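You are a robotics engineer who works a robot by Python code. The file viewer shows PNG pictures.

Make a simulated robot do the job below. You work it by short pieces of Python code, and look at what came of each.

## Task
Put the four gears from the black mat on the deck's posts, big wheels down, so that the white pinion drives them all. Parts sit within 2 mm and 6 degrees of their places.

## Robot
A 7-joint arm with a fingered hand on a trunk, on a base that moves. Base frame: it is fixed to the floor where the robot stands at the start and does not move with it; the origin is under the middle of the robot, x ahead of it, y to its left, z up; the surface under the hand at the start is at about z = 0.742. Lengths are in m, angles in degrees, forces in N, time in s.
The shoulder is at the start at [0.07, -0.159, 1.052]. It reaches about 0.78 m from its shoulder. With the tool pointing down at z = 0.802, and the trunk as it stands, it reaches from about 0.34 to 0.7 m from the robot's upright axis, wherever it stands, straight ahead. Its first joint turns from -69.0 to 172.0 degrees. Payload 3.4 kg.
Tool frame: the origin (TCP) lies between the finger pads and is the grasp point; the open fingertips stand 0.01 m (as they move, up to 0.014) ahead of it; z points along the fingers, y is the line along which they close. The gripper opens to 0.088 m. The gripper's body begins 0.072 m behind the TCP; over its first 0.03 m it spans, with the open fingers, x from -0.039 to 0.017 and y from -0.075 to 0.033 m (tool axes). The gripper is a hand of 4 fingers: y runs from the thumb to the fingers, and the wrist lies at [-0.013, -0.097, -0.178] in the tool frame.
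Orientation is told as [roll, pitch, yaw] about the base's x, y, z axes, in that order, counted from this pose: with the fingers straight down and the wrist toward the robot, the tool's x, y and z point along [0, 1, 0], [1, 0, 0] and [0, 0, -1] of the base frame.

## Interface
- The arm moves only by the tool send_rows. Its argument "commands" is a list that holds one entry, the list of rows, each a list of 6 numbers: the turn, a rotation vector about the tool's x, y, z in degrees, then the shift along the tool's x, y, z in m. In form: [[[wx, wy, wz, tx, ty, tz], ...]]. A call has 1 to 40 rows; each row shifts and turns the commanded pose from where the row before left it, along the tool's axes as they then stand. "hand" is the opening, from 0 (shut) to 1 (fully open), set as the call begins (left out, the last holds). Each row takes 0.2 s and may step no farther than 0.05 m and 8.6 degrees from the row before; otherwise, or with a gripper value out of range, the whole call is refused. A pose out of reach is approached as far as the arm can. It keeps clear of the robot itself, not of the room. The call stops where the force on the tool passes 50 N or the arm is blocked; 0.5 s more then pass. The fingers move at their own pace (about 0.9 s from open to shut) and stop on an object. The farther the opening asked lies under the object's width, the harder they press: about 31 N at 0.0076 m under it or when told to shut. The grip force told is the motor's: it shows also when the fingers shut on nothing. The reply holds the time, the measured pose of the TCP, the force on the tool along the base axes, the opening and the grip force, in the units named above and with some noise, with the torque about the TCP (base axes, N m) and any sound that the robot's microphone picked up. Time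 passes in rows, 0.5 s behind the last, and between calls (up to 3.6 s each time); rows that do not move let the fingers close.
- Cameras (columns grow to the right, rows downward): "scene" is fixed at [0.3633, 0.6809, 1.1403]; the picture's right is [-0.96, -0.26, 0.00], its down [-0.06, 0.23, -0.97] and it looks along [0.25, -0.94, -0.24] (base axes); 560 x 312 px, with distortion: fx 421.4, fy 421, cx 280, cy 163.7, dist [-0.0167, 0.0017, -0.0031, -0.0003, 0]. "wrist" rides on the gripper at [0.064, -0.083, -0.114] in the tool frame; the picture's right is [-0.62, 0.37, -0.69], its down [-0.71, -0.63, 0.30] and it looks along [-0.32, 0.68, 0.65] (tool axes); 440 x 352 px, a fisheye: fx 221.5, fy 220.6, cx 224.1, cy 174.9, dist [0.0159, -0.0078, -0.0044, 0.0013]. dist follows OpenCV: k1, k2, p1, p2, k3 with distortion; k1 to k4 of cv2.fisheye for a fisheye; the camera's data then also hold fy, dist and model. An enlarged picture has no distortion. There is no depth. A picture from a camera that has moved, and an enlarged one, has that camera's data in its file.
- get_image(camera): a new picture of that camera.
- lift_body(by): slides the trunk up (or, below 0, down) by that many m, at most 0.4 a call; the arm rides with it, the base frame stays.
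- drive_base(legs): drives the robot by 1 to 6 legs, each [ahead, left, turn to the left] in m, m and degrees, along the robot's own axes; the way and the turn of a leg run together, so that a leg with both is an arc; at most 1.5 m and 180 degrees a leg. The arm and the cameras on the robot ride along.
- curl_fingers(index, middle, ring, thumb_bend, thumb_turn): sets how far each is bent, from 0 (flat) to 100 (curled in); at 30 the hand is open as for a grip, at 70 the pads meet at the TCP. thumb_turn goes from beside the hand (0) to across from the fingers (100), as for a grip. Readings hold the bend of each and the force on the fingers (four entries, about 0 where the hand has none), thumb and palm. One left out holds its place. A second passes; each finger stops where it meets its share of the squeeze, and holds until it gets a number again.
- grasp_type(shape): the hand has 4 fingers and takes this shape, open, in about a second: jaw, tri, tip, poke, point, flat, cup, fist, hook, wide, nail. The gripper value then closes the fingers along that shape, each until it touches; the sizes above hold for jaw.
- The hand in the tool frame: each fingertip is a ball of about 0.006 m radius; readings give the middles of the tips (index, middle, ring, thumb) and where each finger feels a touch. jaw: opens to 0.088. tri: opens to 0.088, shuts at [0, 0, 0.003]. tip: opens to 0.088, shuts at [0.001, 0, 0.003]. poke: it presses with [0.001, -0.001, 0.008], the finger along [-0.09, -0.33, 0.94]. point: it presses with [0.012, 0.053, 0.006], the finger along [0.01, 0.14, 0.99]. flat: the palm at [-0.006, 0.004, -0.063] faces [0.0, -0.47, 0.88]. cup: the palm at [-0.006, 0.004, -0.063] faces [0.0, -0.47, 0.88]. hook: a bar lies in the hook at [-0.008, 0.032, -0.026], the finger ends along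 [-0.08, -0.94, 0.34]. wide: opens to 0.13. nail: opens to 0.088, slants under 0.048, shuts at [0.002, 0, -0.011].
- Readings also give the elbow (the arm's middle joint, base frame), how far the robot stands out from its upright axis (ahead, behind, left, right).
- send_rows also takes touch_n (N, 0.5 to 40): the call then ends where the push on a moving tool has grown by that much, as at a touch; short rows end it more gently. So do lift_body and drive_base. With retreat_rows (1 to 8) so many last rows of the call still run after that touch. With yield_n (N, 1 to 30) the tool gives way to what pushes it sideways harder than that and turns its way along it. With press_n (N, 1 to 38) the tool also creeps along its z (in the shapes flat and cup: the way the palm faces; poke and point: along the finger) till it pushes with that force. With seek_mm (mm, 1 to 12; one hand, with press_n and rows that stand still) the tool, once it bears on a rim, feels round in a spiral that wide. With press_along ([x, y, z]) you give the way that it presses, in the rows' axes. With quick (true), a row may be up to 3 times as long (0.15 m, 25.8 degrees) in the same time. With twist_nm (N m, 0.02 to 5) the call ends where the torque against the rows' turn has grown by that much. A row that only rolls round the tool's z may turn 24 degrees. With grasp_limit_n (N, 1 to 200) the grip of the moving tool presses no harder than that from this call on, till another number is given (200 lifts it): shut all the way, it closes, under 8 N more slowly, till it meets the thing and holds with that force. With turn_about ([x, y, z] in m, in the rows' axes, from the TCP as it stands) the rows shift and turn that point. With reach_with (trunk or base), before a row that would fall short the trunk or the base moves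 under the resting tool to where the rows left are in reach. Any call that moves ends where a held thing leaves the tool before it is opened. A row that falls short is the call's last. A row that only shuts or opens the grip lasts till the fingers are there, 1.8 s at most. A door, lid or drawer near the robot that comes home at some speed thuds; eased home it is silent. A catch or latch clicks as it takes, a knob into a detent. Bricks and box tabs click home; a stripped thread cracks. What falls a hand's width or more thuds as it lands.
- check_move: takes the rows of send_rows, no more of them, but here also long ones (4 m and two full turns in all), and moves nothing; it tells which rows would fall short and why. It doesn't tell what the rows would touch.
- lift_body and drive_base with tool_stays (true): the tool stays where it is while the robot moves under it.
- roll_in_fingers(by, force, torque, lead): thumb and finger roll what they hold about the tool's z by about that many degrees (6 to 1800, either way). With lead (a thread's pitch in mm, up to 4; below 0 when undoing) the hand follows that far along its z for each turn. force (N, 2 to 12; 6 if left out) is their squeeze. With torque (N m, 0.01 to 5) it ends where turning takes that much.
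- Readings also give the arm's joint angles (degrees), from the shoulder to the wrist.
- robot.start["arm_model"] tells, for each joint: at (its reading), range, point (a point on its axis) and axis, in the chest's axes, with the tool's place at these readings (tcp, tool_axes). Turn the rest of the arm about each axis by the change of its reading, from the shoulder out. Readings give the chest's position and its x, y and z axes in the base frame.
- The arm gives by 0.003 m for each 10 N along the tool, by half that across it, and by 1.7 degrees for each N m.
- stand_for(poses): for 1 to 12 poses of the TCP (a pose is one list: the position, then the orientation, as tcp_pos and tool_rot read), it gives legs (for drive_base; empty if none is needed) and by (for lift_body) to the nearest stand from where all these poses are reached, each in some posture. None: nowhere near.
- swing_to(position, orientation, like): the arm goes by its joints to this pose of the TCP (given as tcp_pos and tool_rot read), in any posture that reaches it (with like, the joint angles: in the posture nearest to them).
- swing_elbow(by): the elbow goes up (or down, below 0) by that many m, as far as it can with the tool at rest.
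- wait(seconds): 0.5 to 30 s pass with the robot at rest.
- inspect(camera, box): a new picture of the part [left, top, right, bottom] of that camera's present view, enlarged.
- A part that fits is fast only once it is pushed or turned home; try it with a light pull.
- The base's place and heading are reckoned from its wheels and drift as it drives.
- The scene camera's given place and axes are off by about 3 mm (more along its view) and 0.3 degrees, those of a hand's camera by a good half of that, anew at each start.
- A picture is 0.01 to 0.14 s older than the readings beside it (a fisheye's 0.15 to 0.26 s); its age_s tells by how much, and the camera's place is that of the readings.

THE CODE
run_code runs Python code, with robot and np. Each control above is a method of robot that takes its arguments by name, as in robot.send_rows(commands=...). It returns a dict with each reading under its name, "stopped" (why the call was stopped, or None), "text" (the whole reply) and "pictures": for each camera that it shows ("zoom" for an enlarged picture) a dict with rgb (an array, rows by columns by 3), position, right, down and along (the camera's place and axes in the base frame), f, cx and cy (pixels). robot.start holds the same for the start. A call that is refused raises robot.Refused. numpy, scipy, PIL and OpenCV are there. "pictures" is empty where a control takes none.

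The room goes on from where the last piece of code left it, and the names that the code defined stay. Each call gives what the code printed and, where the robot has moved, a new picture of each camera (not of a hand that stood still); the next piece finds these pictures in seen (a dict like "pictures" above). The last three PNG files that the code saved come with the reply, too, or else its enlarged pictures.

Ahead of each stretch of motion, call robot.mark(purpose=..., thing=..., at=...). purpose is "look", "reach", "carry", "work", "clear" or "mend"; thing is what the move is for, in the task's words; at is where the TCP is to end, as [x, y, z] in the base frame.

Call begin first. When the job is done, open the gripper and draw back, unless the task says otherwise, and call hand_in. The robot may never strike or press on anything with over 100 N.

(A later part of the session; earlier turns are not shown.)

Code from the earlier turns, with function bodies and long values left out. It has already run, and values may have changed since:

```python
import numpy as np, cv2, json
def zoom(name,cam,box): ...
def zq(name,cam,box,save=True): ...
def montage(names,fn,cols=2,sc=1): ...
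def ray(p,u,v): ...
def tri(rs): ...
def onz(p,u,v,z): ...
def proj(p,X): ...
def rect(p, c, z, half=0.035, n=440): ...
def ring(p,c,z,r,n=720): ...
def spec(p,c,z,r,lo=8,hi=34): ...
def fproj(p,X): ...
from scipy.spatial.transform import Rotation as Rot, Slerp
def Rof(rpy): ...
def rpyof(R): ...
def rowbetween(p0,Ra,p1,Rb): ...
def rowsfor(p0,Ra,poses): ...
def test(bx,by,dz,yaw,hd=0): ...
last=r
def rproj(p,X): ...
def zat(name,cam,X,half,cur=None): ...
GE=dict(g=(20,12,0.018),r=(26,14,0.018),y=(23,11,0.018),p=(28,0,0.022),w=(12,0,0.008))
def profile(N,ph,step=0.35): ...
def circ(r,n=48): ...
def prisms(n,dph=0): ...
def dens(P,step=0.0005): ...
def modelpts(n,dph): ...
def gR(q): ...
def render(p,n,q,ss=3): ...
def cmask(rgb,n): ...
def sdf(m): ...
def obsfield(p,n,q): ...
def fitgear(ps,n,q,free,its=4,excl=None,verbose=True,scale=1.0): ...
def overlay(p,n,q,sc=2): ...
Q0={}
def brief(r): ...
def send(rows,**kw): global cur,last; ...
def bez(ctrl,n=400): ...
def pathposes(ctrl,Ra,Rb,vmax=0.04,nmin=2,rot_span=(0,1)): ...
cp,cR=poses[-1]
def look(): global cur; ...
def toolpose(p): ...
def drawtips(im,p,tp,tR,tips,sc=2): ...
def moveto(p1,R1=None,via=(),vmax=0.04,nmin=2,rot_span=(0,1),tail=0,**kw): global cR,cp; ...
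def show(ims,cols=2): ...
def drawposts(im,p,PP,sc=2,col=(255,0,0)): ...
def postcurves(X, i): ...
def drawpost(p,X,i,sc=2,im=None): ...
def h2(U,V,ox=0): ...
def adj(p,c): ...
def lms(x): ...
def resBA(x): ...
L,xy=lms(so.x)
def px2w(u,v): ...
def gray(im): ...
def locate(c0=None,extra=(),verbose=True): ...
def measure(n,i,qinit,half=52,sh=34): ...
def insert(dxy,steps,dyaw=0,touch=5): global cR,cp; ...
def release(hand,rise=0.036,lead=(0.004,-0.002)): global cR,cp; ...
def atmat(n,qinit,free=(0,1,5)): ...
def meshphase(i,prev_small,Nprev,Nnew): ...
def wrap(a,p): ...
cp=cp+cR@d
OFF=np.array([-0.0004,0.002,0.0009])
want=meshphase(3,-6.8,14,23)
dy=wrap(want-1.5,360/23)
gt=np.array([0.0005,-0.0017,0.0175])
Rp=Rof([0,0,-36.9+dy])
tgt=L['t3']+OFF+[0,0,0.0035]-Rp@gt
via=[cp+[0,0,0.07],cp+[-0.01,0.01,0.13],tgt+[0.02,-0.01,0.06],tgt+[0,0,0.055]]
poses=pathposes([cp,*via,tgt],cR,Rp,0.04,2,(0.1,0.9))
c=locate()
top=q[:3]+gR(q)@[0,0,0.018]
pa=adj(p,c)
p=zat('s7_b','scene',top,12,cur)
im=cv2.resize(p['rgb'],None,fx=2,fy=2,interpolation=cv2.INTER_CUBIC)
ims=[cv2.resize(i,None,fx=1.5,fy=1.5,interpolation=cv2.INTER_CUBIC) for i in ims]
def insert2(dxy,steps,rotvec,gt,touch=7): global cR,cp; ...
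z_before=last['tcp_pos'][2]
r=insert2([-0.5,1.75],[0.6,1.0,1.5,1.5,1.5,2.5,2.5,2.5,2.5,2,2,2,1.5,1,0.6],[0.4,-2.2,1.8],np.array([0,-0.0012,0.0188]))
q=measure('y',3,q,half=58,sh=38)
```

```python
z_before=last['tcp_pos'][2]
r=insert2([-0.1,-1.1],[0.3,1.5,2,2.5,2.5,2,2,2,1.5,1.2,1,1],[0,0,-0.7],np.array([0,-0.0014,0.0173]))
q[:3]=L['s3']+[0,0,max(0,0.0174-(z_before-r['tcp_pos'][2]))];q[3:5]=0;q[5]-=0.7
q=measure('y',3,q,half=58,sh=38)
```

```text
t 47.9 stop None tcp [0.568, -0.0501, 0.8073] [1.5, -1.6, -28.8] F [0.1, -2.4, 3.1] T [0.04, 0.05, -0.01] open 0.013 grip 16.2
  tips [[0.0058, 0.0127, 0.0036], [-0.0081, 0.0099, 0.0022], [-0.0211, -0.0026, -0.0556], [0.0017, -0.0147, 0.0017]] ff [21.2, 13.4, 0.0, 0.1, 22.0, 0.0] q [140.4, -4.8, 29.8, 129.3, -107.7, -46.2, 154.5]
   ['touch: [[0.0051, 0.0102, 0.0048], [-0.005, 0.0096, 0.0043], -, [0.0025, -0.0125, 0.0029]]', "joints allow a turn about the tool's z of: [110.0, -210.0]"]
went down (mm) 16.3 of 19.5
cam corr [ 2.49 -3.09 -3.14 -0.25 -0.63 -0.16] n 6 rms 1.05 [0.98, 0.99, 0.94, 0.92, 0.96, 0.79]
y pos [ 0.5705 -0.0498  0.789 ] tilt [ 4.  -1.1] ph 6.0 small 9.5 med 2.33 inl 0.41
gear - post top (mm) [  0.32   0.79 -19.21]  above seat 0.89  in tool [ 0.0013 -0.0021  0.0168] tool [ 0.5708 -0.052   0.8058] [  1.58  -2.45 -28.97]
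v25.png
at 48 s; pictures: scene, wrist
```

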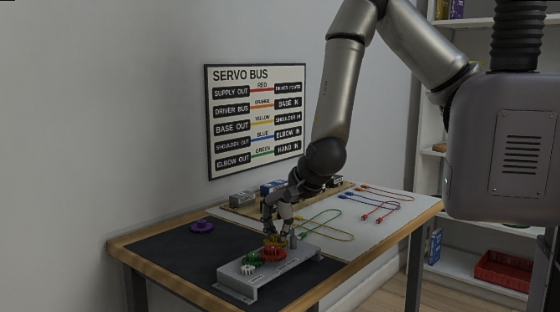

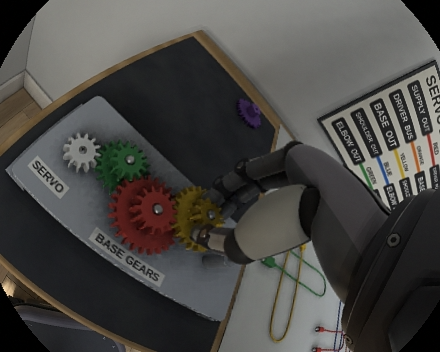

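View /workdir/runs/start0/v25.png

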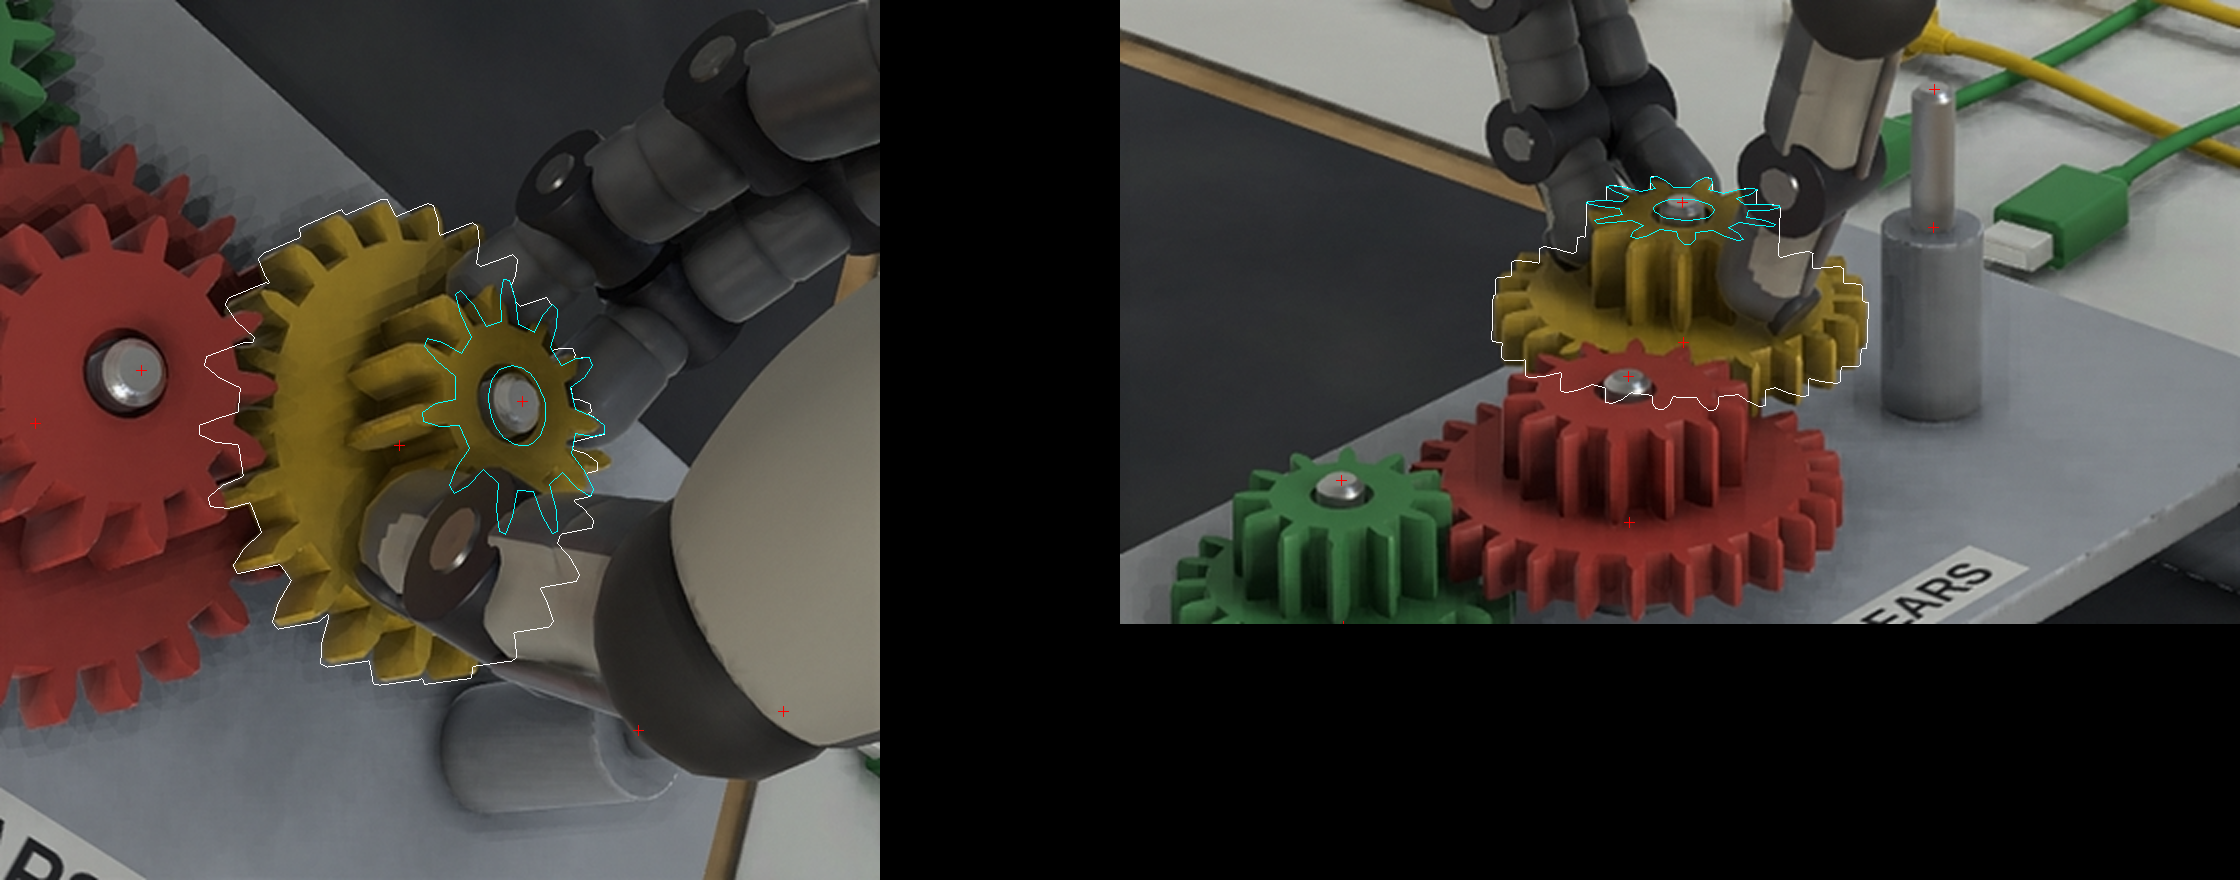

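```python
def occl(p,others):
    m=np.zeros(p['rgb'].shape[:2],bool)
    for o in others: m|=cmask(p['rgb'],o)
    return cv2.dilate(m.astype(np.uint8),np.ones((7,7),np.uint8))>0
def fitseated(n,i,ph,dph,others,c,half=58,sh=34,tries=(-5,0,5)):
    X=L['s%d'%i]
    pz=adj(zat('tmp','wrist',X+[0,0,0.006],half,cur),c);ps=zat('tmp','scene',X+[0,0,0.006],sh,cur)
    ex=[occl(pz,others),occl(ps,others)];best=None
    for t in tries:
        qq,e=fitgear([pz,ps],n,[*X,0,0,ph+t,dph],[0,1,2,3,4,5],its=4,excl=ex,verbose=False)
        if best is None or e<best[1]: best=(qq,e)
    qq=best[0];print(n,'off seat mm',((qq[:3]-X)*1e3).round(2),'tilt',qq[3:5].round(1),'ph',qq[5].round(1),'small',(qq[5]+qq[6]).round(1),'err',round(best[1],2))
    return qq,pz,ps
look();c=locate()
qy,pz,ps=fitseated('y',3,8.5,q[6],'r',c)
qr,pz2,ps2=fitseated('r',2,-6.8,0,'yg',c,tries=(-3,0,3))
print('want',meshphase(3,qr[5],14,23))
pm=adj(zat('tmp','wrist',(L['t2']+L['t3'])/2-[0,0,0.008],22,cur),c)
show([overlay(pz,'y',qy),overlay(ps,'y',qy),cv2.resize(pm['rgb'],None,fx=2,fy=2,interpolation=cv2.INTER_CUBIC),overlay(ps2,'r',qr)])
```

```text
cam corr [ 2.49 -3.09 -3.13 -0.25 -0.63 -0.16] n 6 rms 1.04 [0.98, 0.99, 0.94, 0.92, 0.96, 0.79]
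y off seat mm [0.49 0.17 0.33] tilt [ 2.  -1.1] ph 5.7 small 9.2 err 1.97
r off seat mm [0.56 0.   0.36] tilt [ 0.4 -0.2] ph -4.8 small -4.8 err 0.84
want 7.020360777736759
v26.png
at 48 s; pictures: none, as the robot has not moved
```

View /workdir/runs/start0/v26.png

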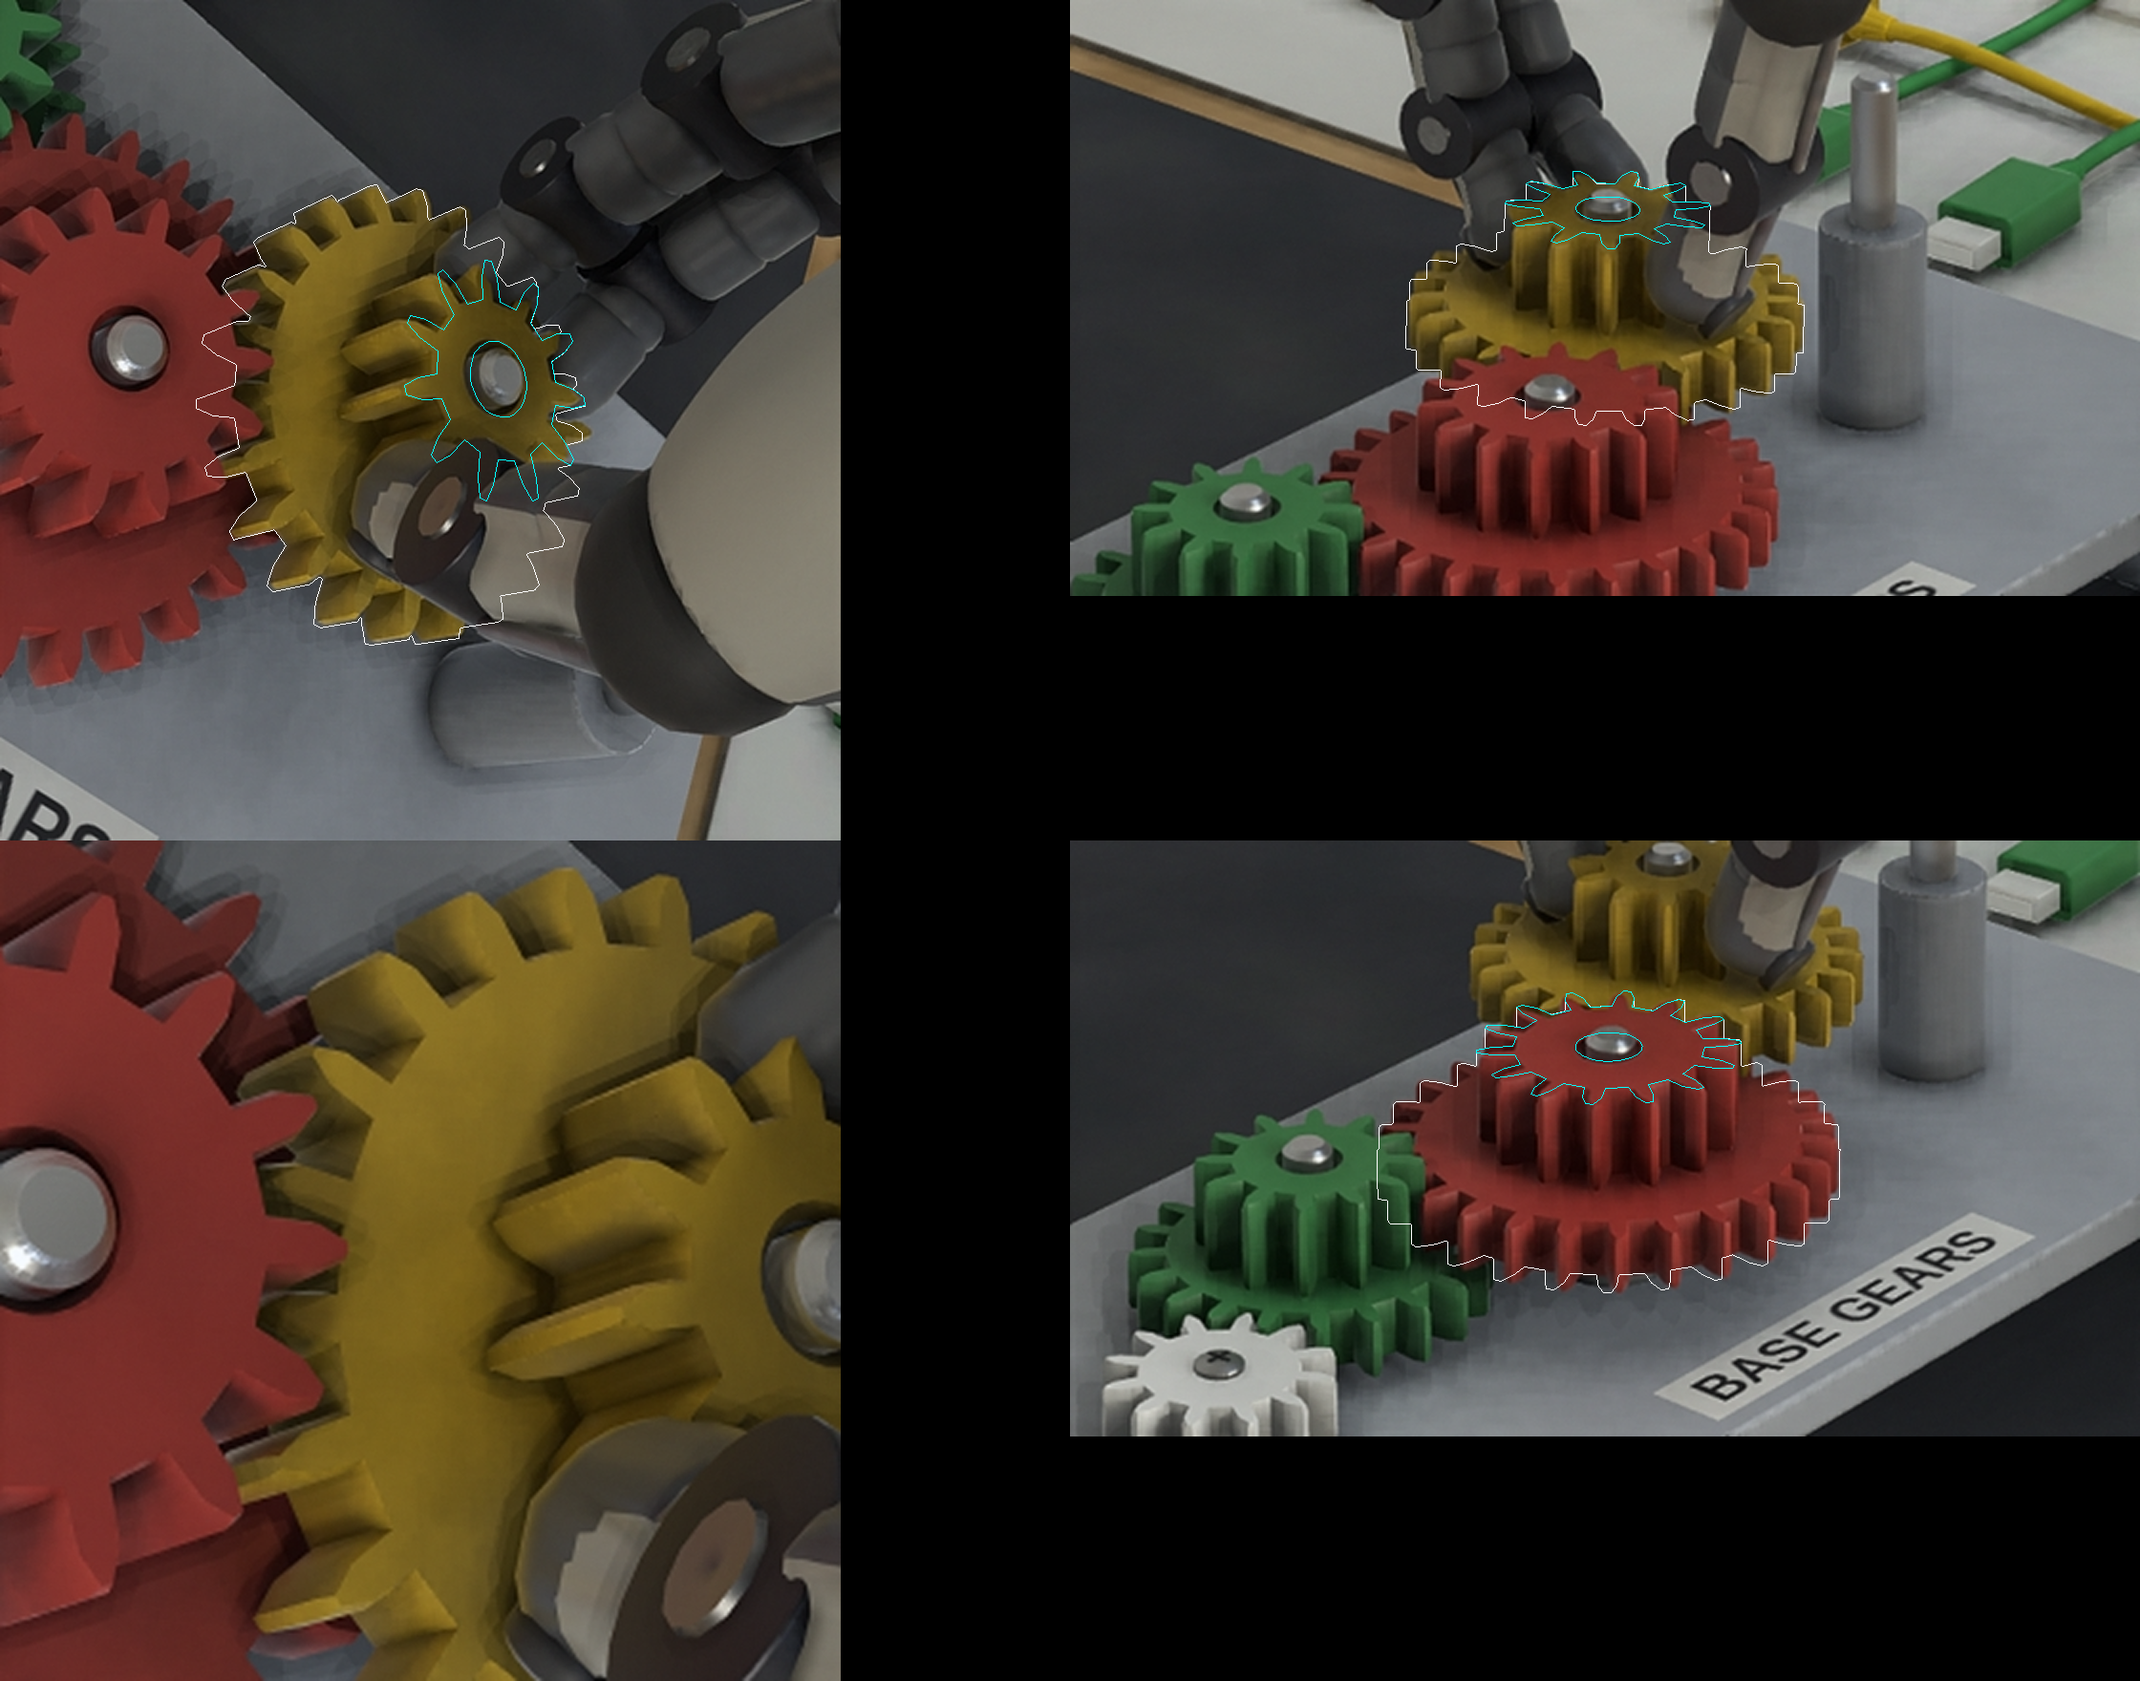

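```python
print(cp,rpyof(cR));cp[2]=0.8050
robot.mark(purpose='clear',thing='yellow gear',at=[0.574,-0.053,0.843])
r=release(0.43,rise=0.038,lead=(0.004,-0.002))
look();c=locate()
qy,pz,ps=fitseated('y',3,6,qy[6],'r',c)
qr,pz2,ps2=fitseated('r',2,-5,0,'yg',c,tries=(-3,0,3))
print('want',meshphase(3,qr[5],14,23))
print('yellow small',spec(pz,qy[:3],qy[2]+0.018,0.0105),spec(ps,qy[:3],qy[2]+0.018,0.0105))
show([overlay(pz,'y',qy),overlay(ps,'y',qy)])
```

```text
[ 0.5697 -0.0493  0.8028] [  1.425   -1.7233 -29.0932]
t 50.8 stop None tcp [0.572, -0.0499, 0.843] [1.5, -1.6, -28.8] F [-0.6, 0.5, -0.3] T [-0.03, -0.02, -0.01] open 0.0395 grip 0.0
  tips [[0.007, 0.0258, 0.003], [-0.0083, 0.0248, 0.0035], [-0.0207, -0.0062, -0.0473], [-0.0003, -0.0256, 0.0029]] ff [0.0, 0.0, 0.1, 0.1, 0.1, 0.1] q [147.3, -1.6, 31.2, 130.2, -100.2, -44.9, 145.4]
   ["joints allow a turn about the tool's z of: [120.0, -210.0]"]
cam corr [ 0.92 -2.38 -2.16 -0.25 -0.54 -0.21] n 6 rms 0.79 [0.99, 0.99, 0.96, 0.93, 0.97, 0.84]
y off seat mm [ 0.51 -0.53  0.35] tilt [-0.6 -0.5] ph 3.7 small 7.2 err 1.01
r off seat mm [ 0.58 -0.22  0.65] tilt [-0.8 -0.7] ph -1.9 small -1.9 err 0.4
want 5.221139366126568
yellow small [(np.float64(13.9), 11, np.float64(9.4)), (np.float64(9.7), 12, np.float64(-12.2))] [(np.float64(7.3), 12, np.float64(-12.5)), (np.float64(7.1), 11, np.float64(10.9))]
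v27.png
at 51 s; pictures: scene, wrist
```

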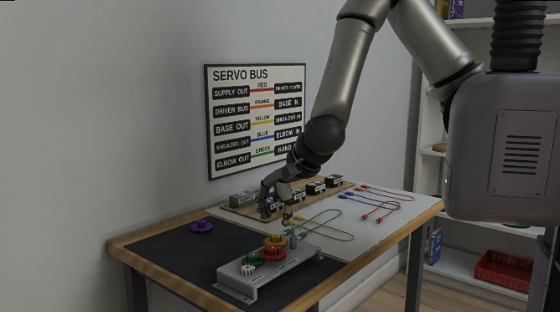

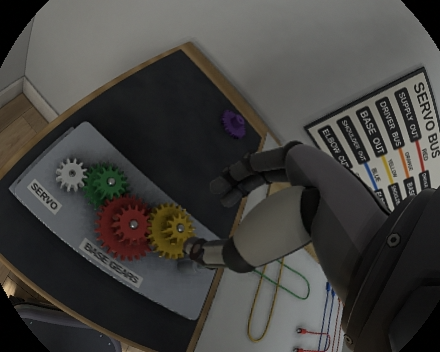

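View /workdir/runs/start0/v27.png

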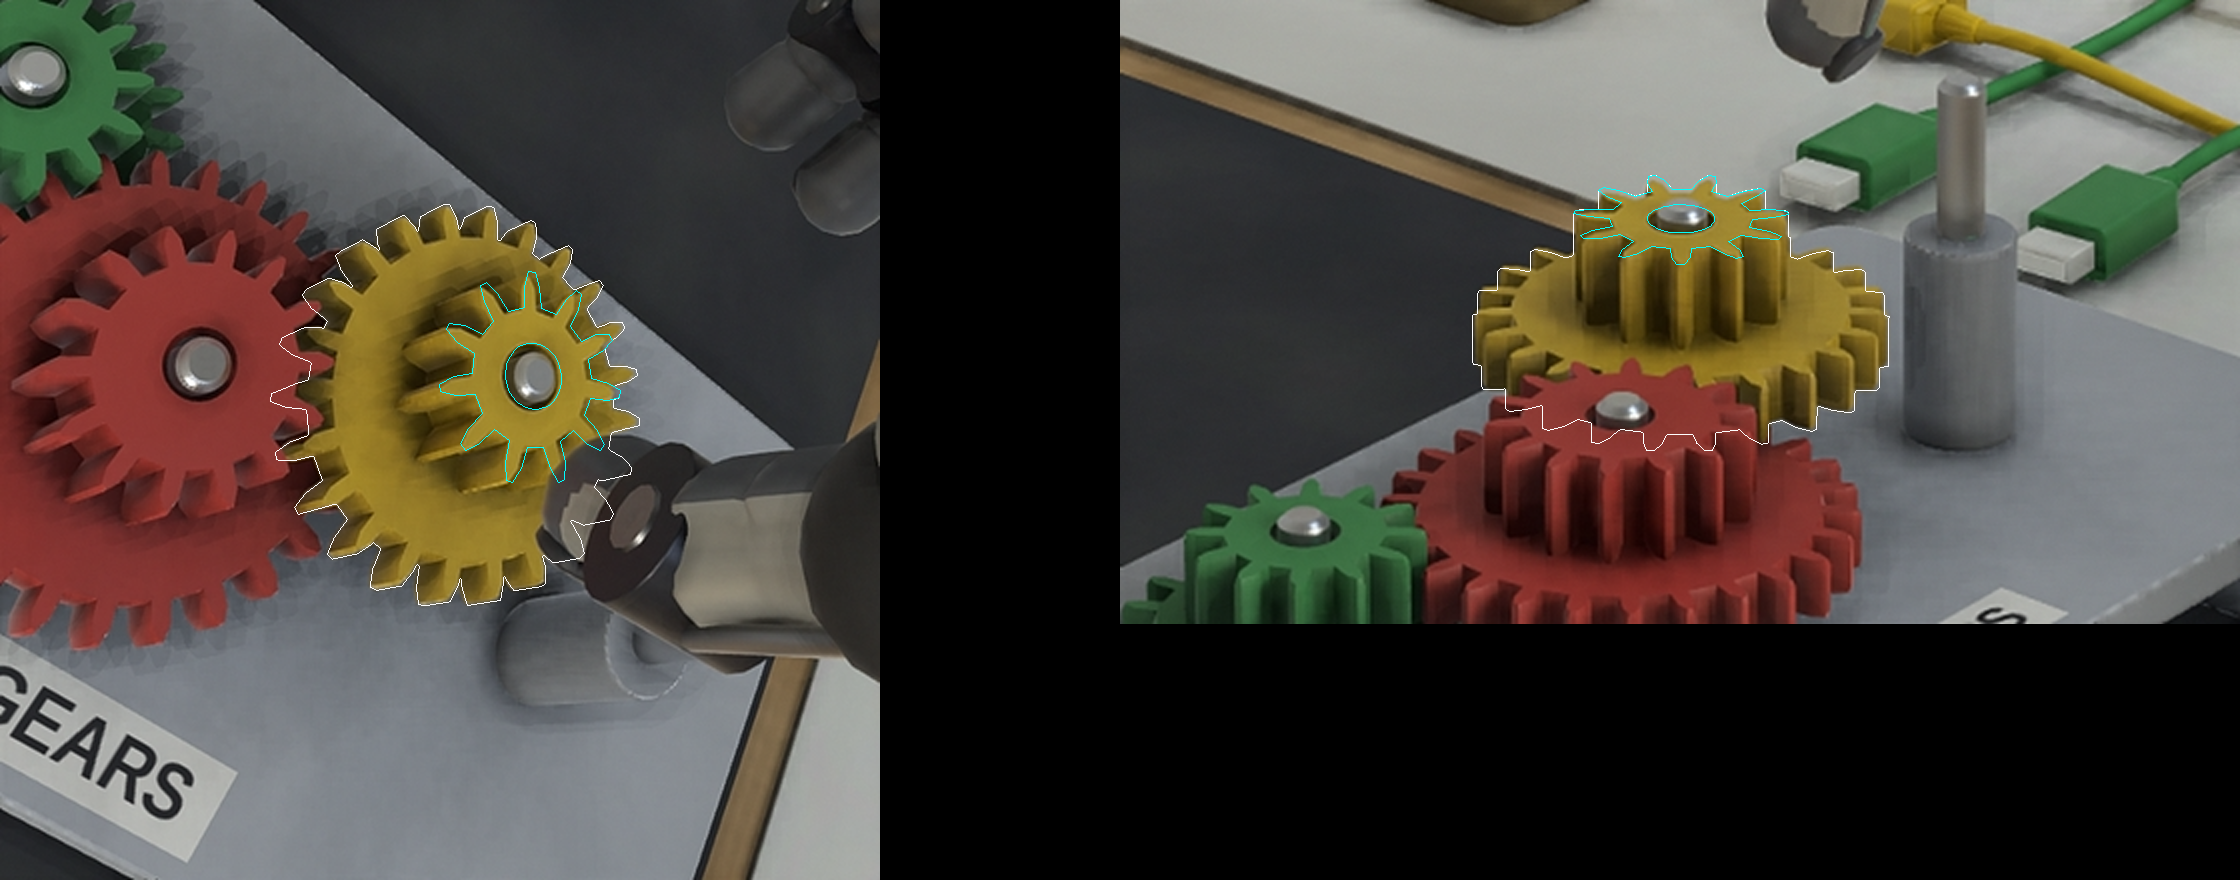

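```python
want=meshphase(4,7.6,11,28);dy=wrap(want+3.8,360/28);print(want,dy)
tg=np.array([0.7942,-0.1796,0.7605]);Rg=Rof([0,0,-30-dy/2])
via=[cp+[0.07,-0.04,0.01],tg+[0,0,0.10],tg+[0,0,0.075]]
poses=pathposes([cp,*via,tg],cR,Rg,0.04,2,(0,0.8));ck=robot.check_move(commands=[rowsfor(cp,cR,poses)])['text'];print(ck)
assert ck.startswith('every')
robot.mark(purpose='reach',thing='purple gear',at=[float(v) for v in tg])
r=moveto(tg,Rg,via=via,rot_span=(0,0.8))
q,qs=atmat('p',Q0['p'])
```

```text
8.065085840576149 -0.9920570165667062
every row is in reach
fingertips at the last pose, as now bent (base frame): [[0.819, -0.186, 0.757], [0.811, -0.199, 0.756], [0.778, -0.195, 0.807], [0.77, -0.166, 0.758]]
t 54.3 stop None tcp [0.7937, -0.1795, 0.7605] [0.0, 0.0, -29.4] F [0.5, 0.3, -0.9] T [0.03, -0.01, 0.02] open 0.0395 grip 0.1
  tips [[0.007, 0.0258, 0.003], [-0.0083, 0.0248, 0.0035], [-0.0207, -0.0062, -0.0473], [-0.0003, -0.0256, 0.0029]] ff [0.0, 0.0, 0.1, 0.1, 0.0, 0.0] q [112.0, 9.7, 16.8, 72.6, -87.6, -31.2, 96.7]
   ["joints allow a turn about the tool's z of: [50.0, -30.0]"]
  cmd [ 0.7942 -0.1796  0.7605] [  0.    0.  -29.5] rows 12
tool by cam [ 0.7928 -0.1783  0.7602] [  0.07  -0.13 -29.33]
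p pos [ 0.7913 -0.1791  0.7426] tilt [0. 0.] ph -3.8 small -3.8 med 1.12 inl 0.59
p pos [ 0.7918 -0.1782  0.7426] tilt [0. 0.] ph -3.9 small -3.9 med 0.94 inl 0.6
in tool [-0.0015 -0.001   0.0176]
v28.png
at 54 s; pictures: scene, wrist
```

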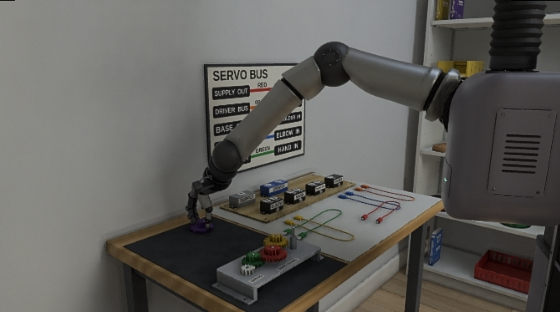

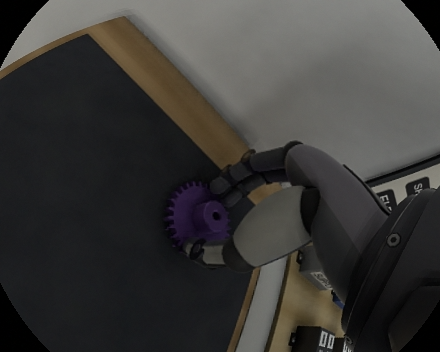

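View /workdir/runs/start0/v28.png

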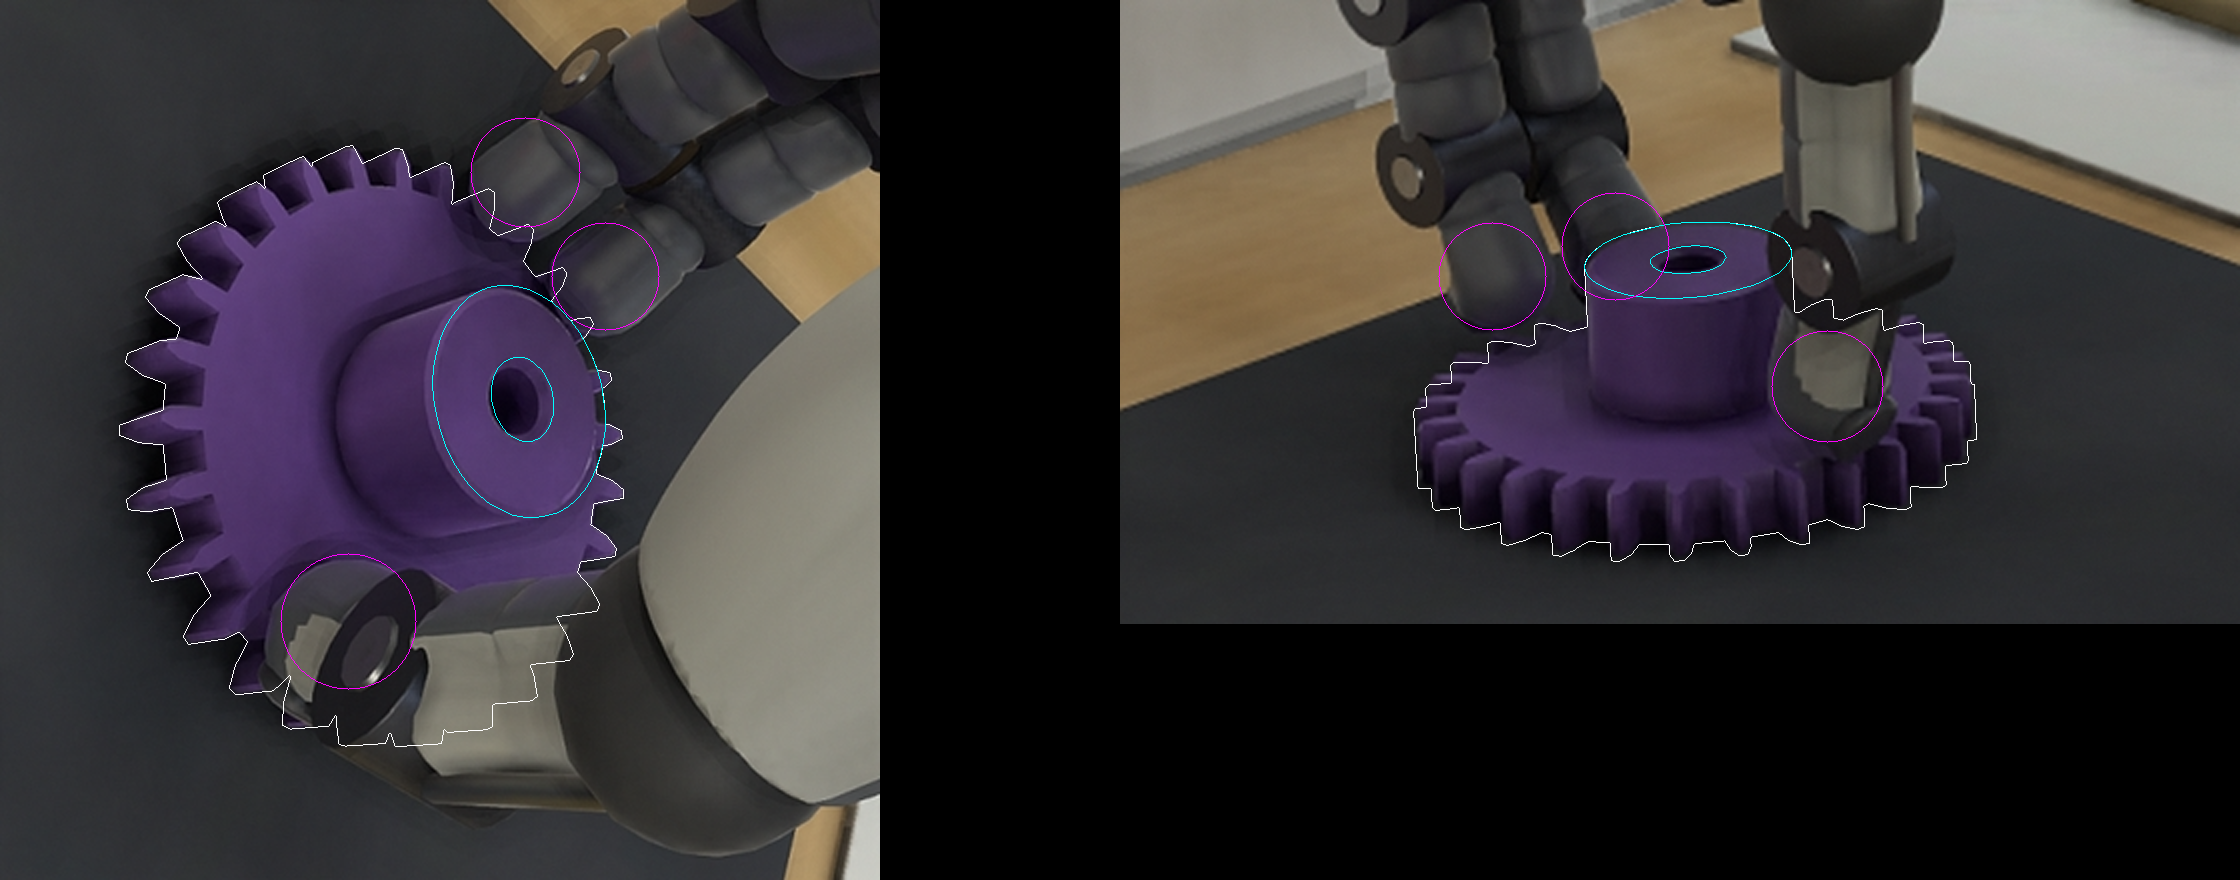

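```python
d=np.array([-0.001,-0.0002,0.0])
r=send([[0,0,0,*map(float,d)]]+[[0.]*6]*6,hand=0.0,grasp_limit_n=16);cp=cp+cR@d
GE['p']=(28,0,0.0212)
q,qs=atmat('p',q)
```

```text
t 56.2 stop None tcp [0.7934, -0.1797, 0.7599] [0.0, 0.0, -29.4] F [-0.3, -0.8, -0.4] T [-0.01, -0.05, 0.0] open 0.0135 grip 12.0
  tips [[0.0076, 0.0147, 0.0037], [-0.0072, 0.0106, 0.0027], [-0.021, -0.0062, -0.0503], [0.0012, -0.0127, 0.0026]] ff [4.3, 5.5, 0.0, 0.0, 9.5, 0.1] q [112.2, 9.8, 16.5, 73.0, -87.9, -31.0, 97.0]
   ['mean force: [-0.17, -0.02, 0.2]', 'touch: [[0.0051, 0.0106, 0.0027], [-0.0049, 0.009, 0.0037], -, [0.0006, -0.0092, 0.0027]]', "joints allow a turn about the tool's z of: [60.0, -30.0]"]
tool by cam [ 0.7935 -0.1806  0.7596] [ -0.01  -0.12 -29.37]
p pos [ 0.7937 -0.1795  0.7426] tilt [0. 0.] ph -5.0 small -5.0 med 1.3 inl 0.53
p pos [ 0.793  -0.1789  0.7426] tilt [0. 0.] ph -5.3 small -5.3 med 0.98 inl 0.64
in tool [ 0.001  -0.0004  0.017 ]
v29.png
at 56 s; pictures: scene, wrist
```

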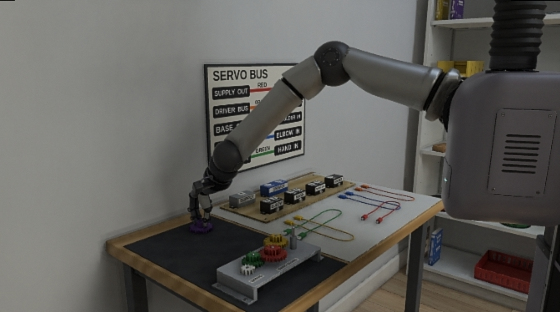

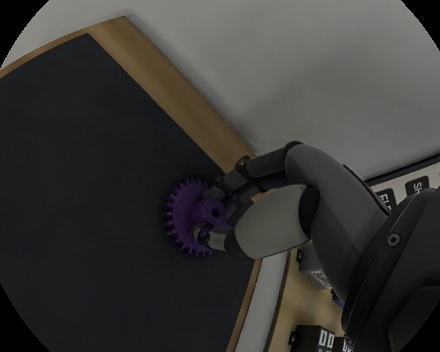

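View /workdir/runs/start0/v29.png

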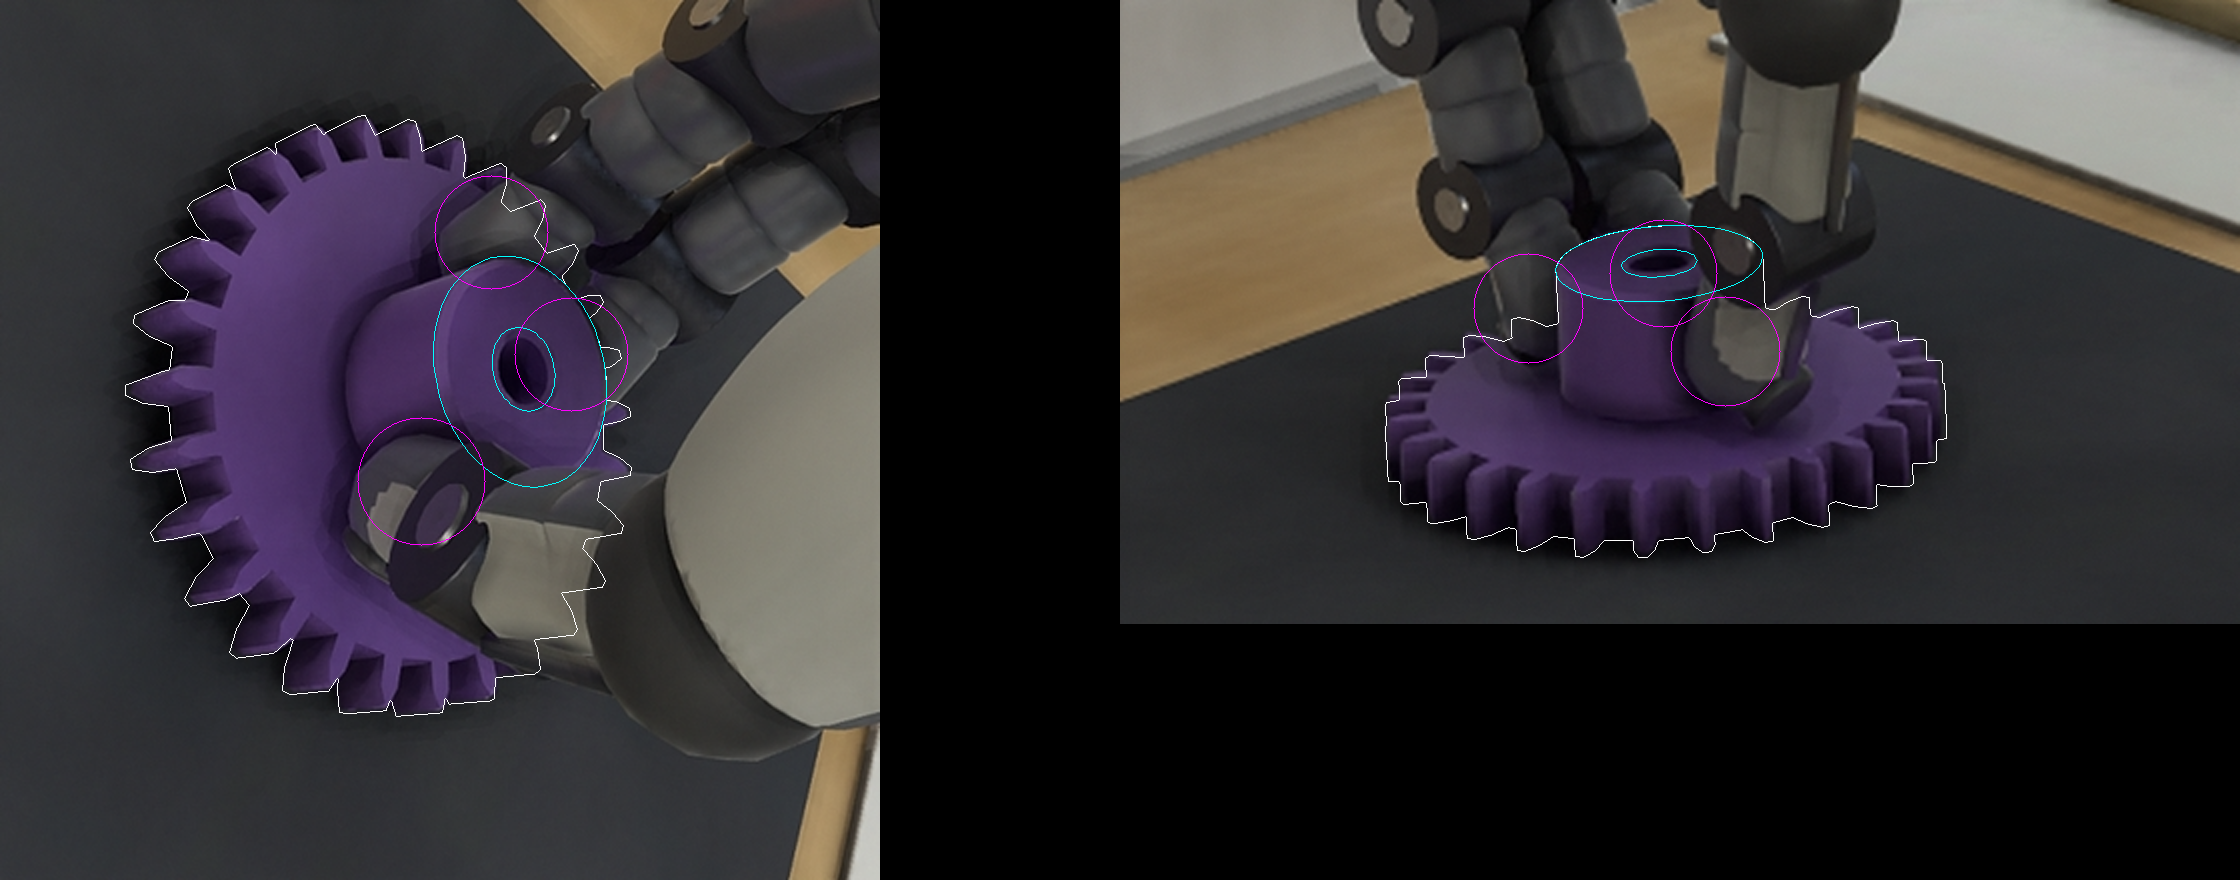

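```python
OFF=np.array([-0.0008,0.0024,0.0009])
dy=wrap(want+5.1,360/28);print(want,dy)
gt=np.array([0.0008,-0.0002,0.0174]);Rp=Rof([0,0,-29.5+dy])
tgt=L['t4']+OFF+[0,0,0.0035]-Rp@gt
via=[cp+[0,0,0.07],cp+[-0.03,0.01,0.13],tgt+[0.03,-0.015,0.06],tgt+[0,0,0.055]]
poses=pathposes([cp,*via,tgt],cR,Rp,0.04)
ck=robot.check_move(commands=[rowsfor(cp,cR,poses+[(tgt-[0,0,0.026],Rp),(tgt+[0,0,0.03],Rp)])])['text'];print(ck);print(np.array([p for p,_ in poses]))
assert ck.startswith('every')
robot.mark(purpose='carry',thing='purple gear',at=[float(tgt[0]),float(tgt[1]),0.814])
r=moveto(tgt,Rp,via=via,tail=1)
q=np.array([*(L['t4']+[0,0,0.0035]),0,0,-5.1+dy,0.0])
q=measure('p',4,q,half=60,sh=40)
```

```text
8.065085840576149 0.30794298343329096
every row is in reach
fingertips at the last pose, as now bent (base frame): [[0.556, -0.077, 0.865], [0.547, -0.087, 0.865], [0.525, -0.091, 0.918], [0.53, -0.069, 0.866]]
[[ 0.7935 -0.1803  0.7658]
 [ 0.7923 -0.1799  0.7804]
 [ 0.7867 -0.1778  0.8022]
 [ 0.7721 -0.1722  0.8264]
 [ 0.7479 -0.1626  0.8475]
 [ 0.7172 -0.1502  0.8635]
 [ 0.6831 -0.1363  0.8746]
 [ 0.6482 -0.1219  0.8814]
 [ 0.6143 -0.1078  0.8841]
 [ 0.5834 -0.0947  0.8822]
 [ 0.5581 -0.0838  0.8739]
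 [ 0.5444 -0.0776  0.8577]
 [ 0.5418 -0.0764  0.8433]
 [ 0.5416 -0.0764  0.838 ]]
t 60.3 stop None tcp [0.5411, -0.0751, 0.8388] [0.0, 0.0, -29.4] F [0.7, 0.2, -0.3] T [-0.02, -0.02, -0.02] open 0.0135 grip 16.0
  tips [[0.0076, 0.0147, 0.0037], [-0.0072, 0.0106, 0.0027], [-0.0218, -0.0031, -0.0547], [0.0012, -0.0127, 0.0026]] ff [7.4, 7.3, 0.0, 0.0, 13.4, 0.0] q [150.6, -0.9, 28.9, 137.4, -102.5, -42.7, 148.9]
   ['touch: [[0.0057, 0.0111, 0.0032], [-0.0033, 0.0086, 0.0039], -, [0.0016, -0.0094, 0.002]]', "joints allow a turn about the tool's z of: [120.0, -210.0]"]
  cmd [ 0.5416 -0.0764  0.838 ] [  0.    0.  -29.2] rows 15
cam corr [-0.06 -0.8  -4.18 -0.42 -0.75 -0.17] n 6 rms 1.73 [0.99, 0.99, 0.93, 0.93, 0.95, 0.77]
p pos [ 0.5439 -0.0763  0.8202] tilt [2.1 0.1] ph -6.7 small -6.7 med 0.77 inl 0.71
gear - post top (mm) [1.3  1.71 3.93]  above seat 24.02  in tool [ 0.002  -0.0004  0.0173] tool [ 0.543  -0.078   0.8375] [ -0.03  -1.08 -29.43]
v30.png
at 60 s; pictures: scene, wrist
```

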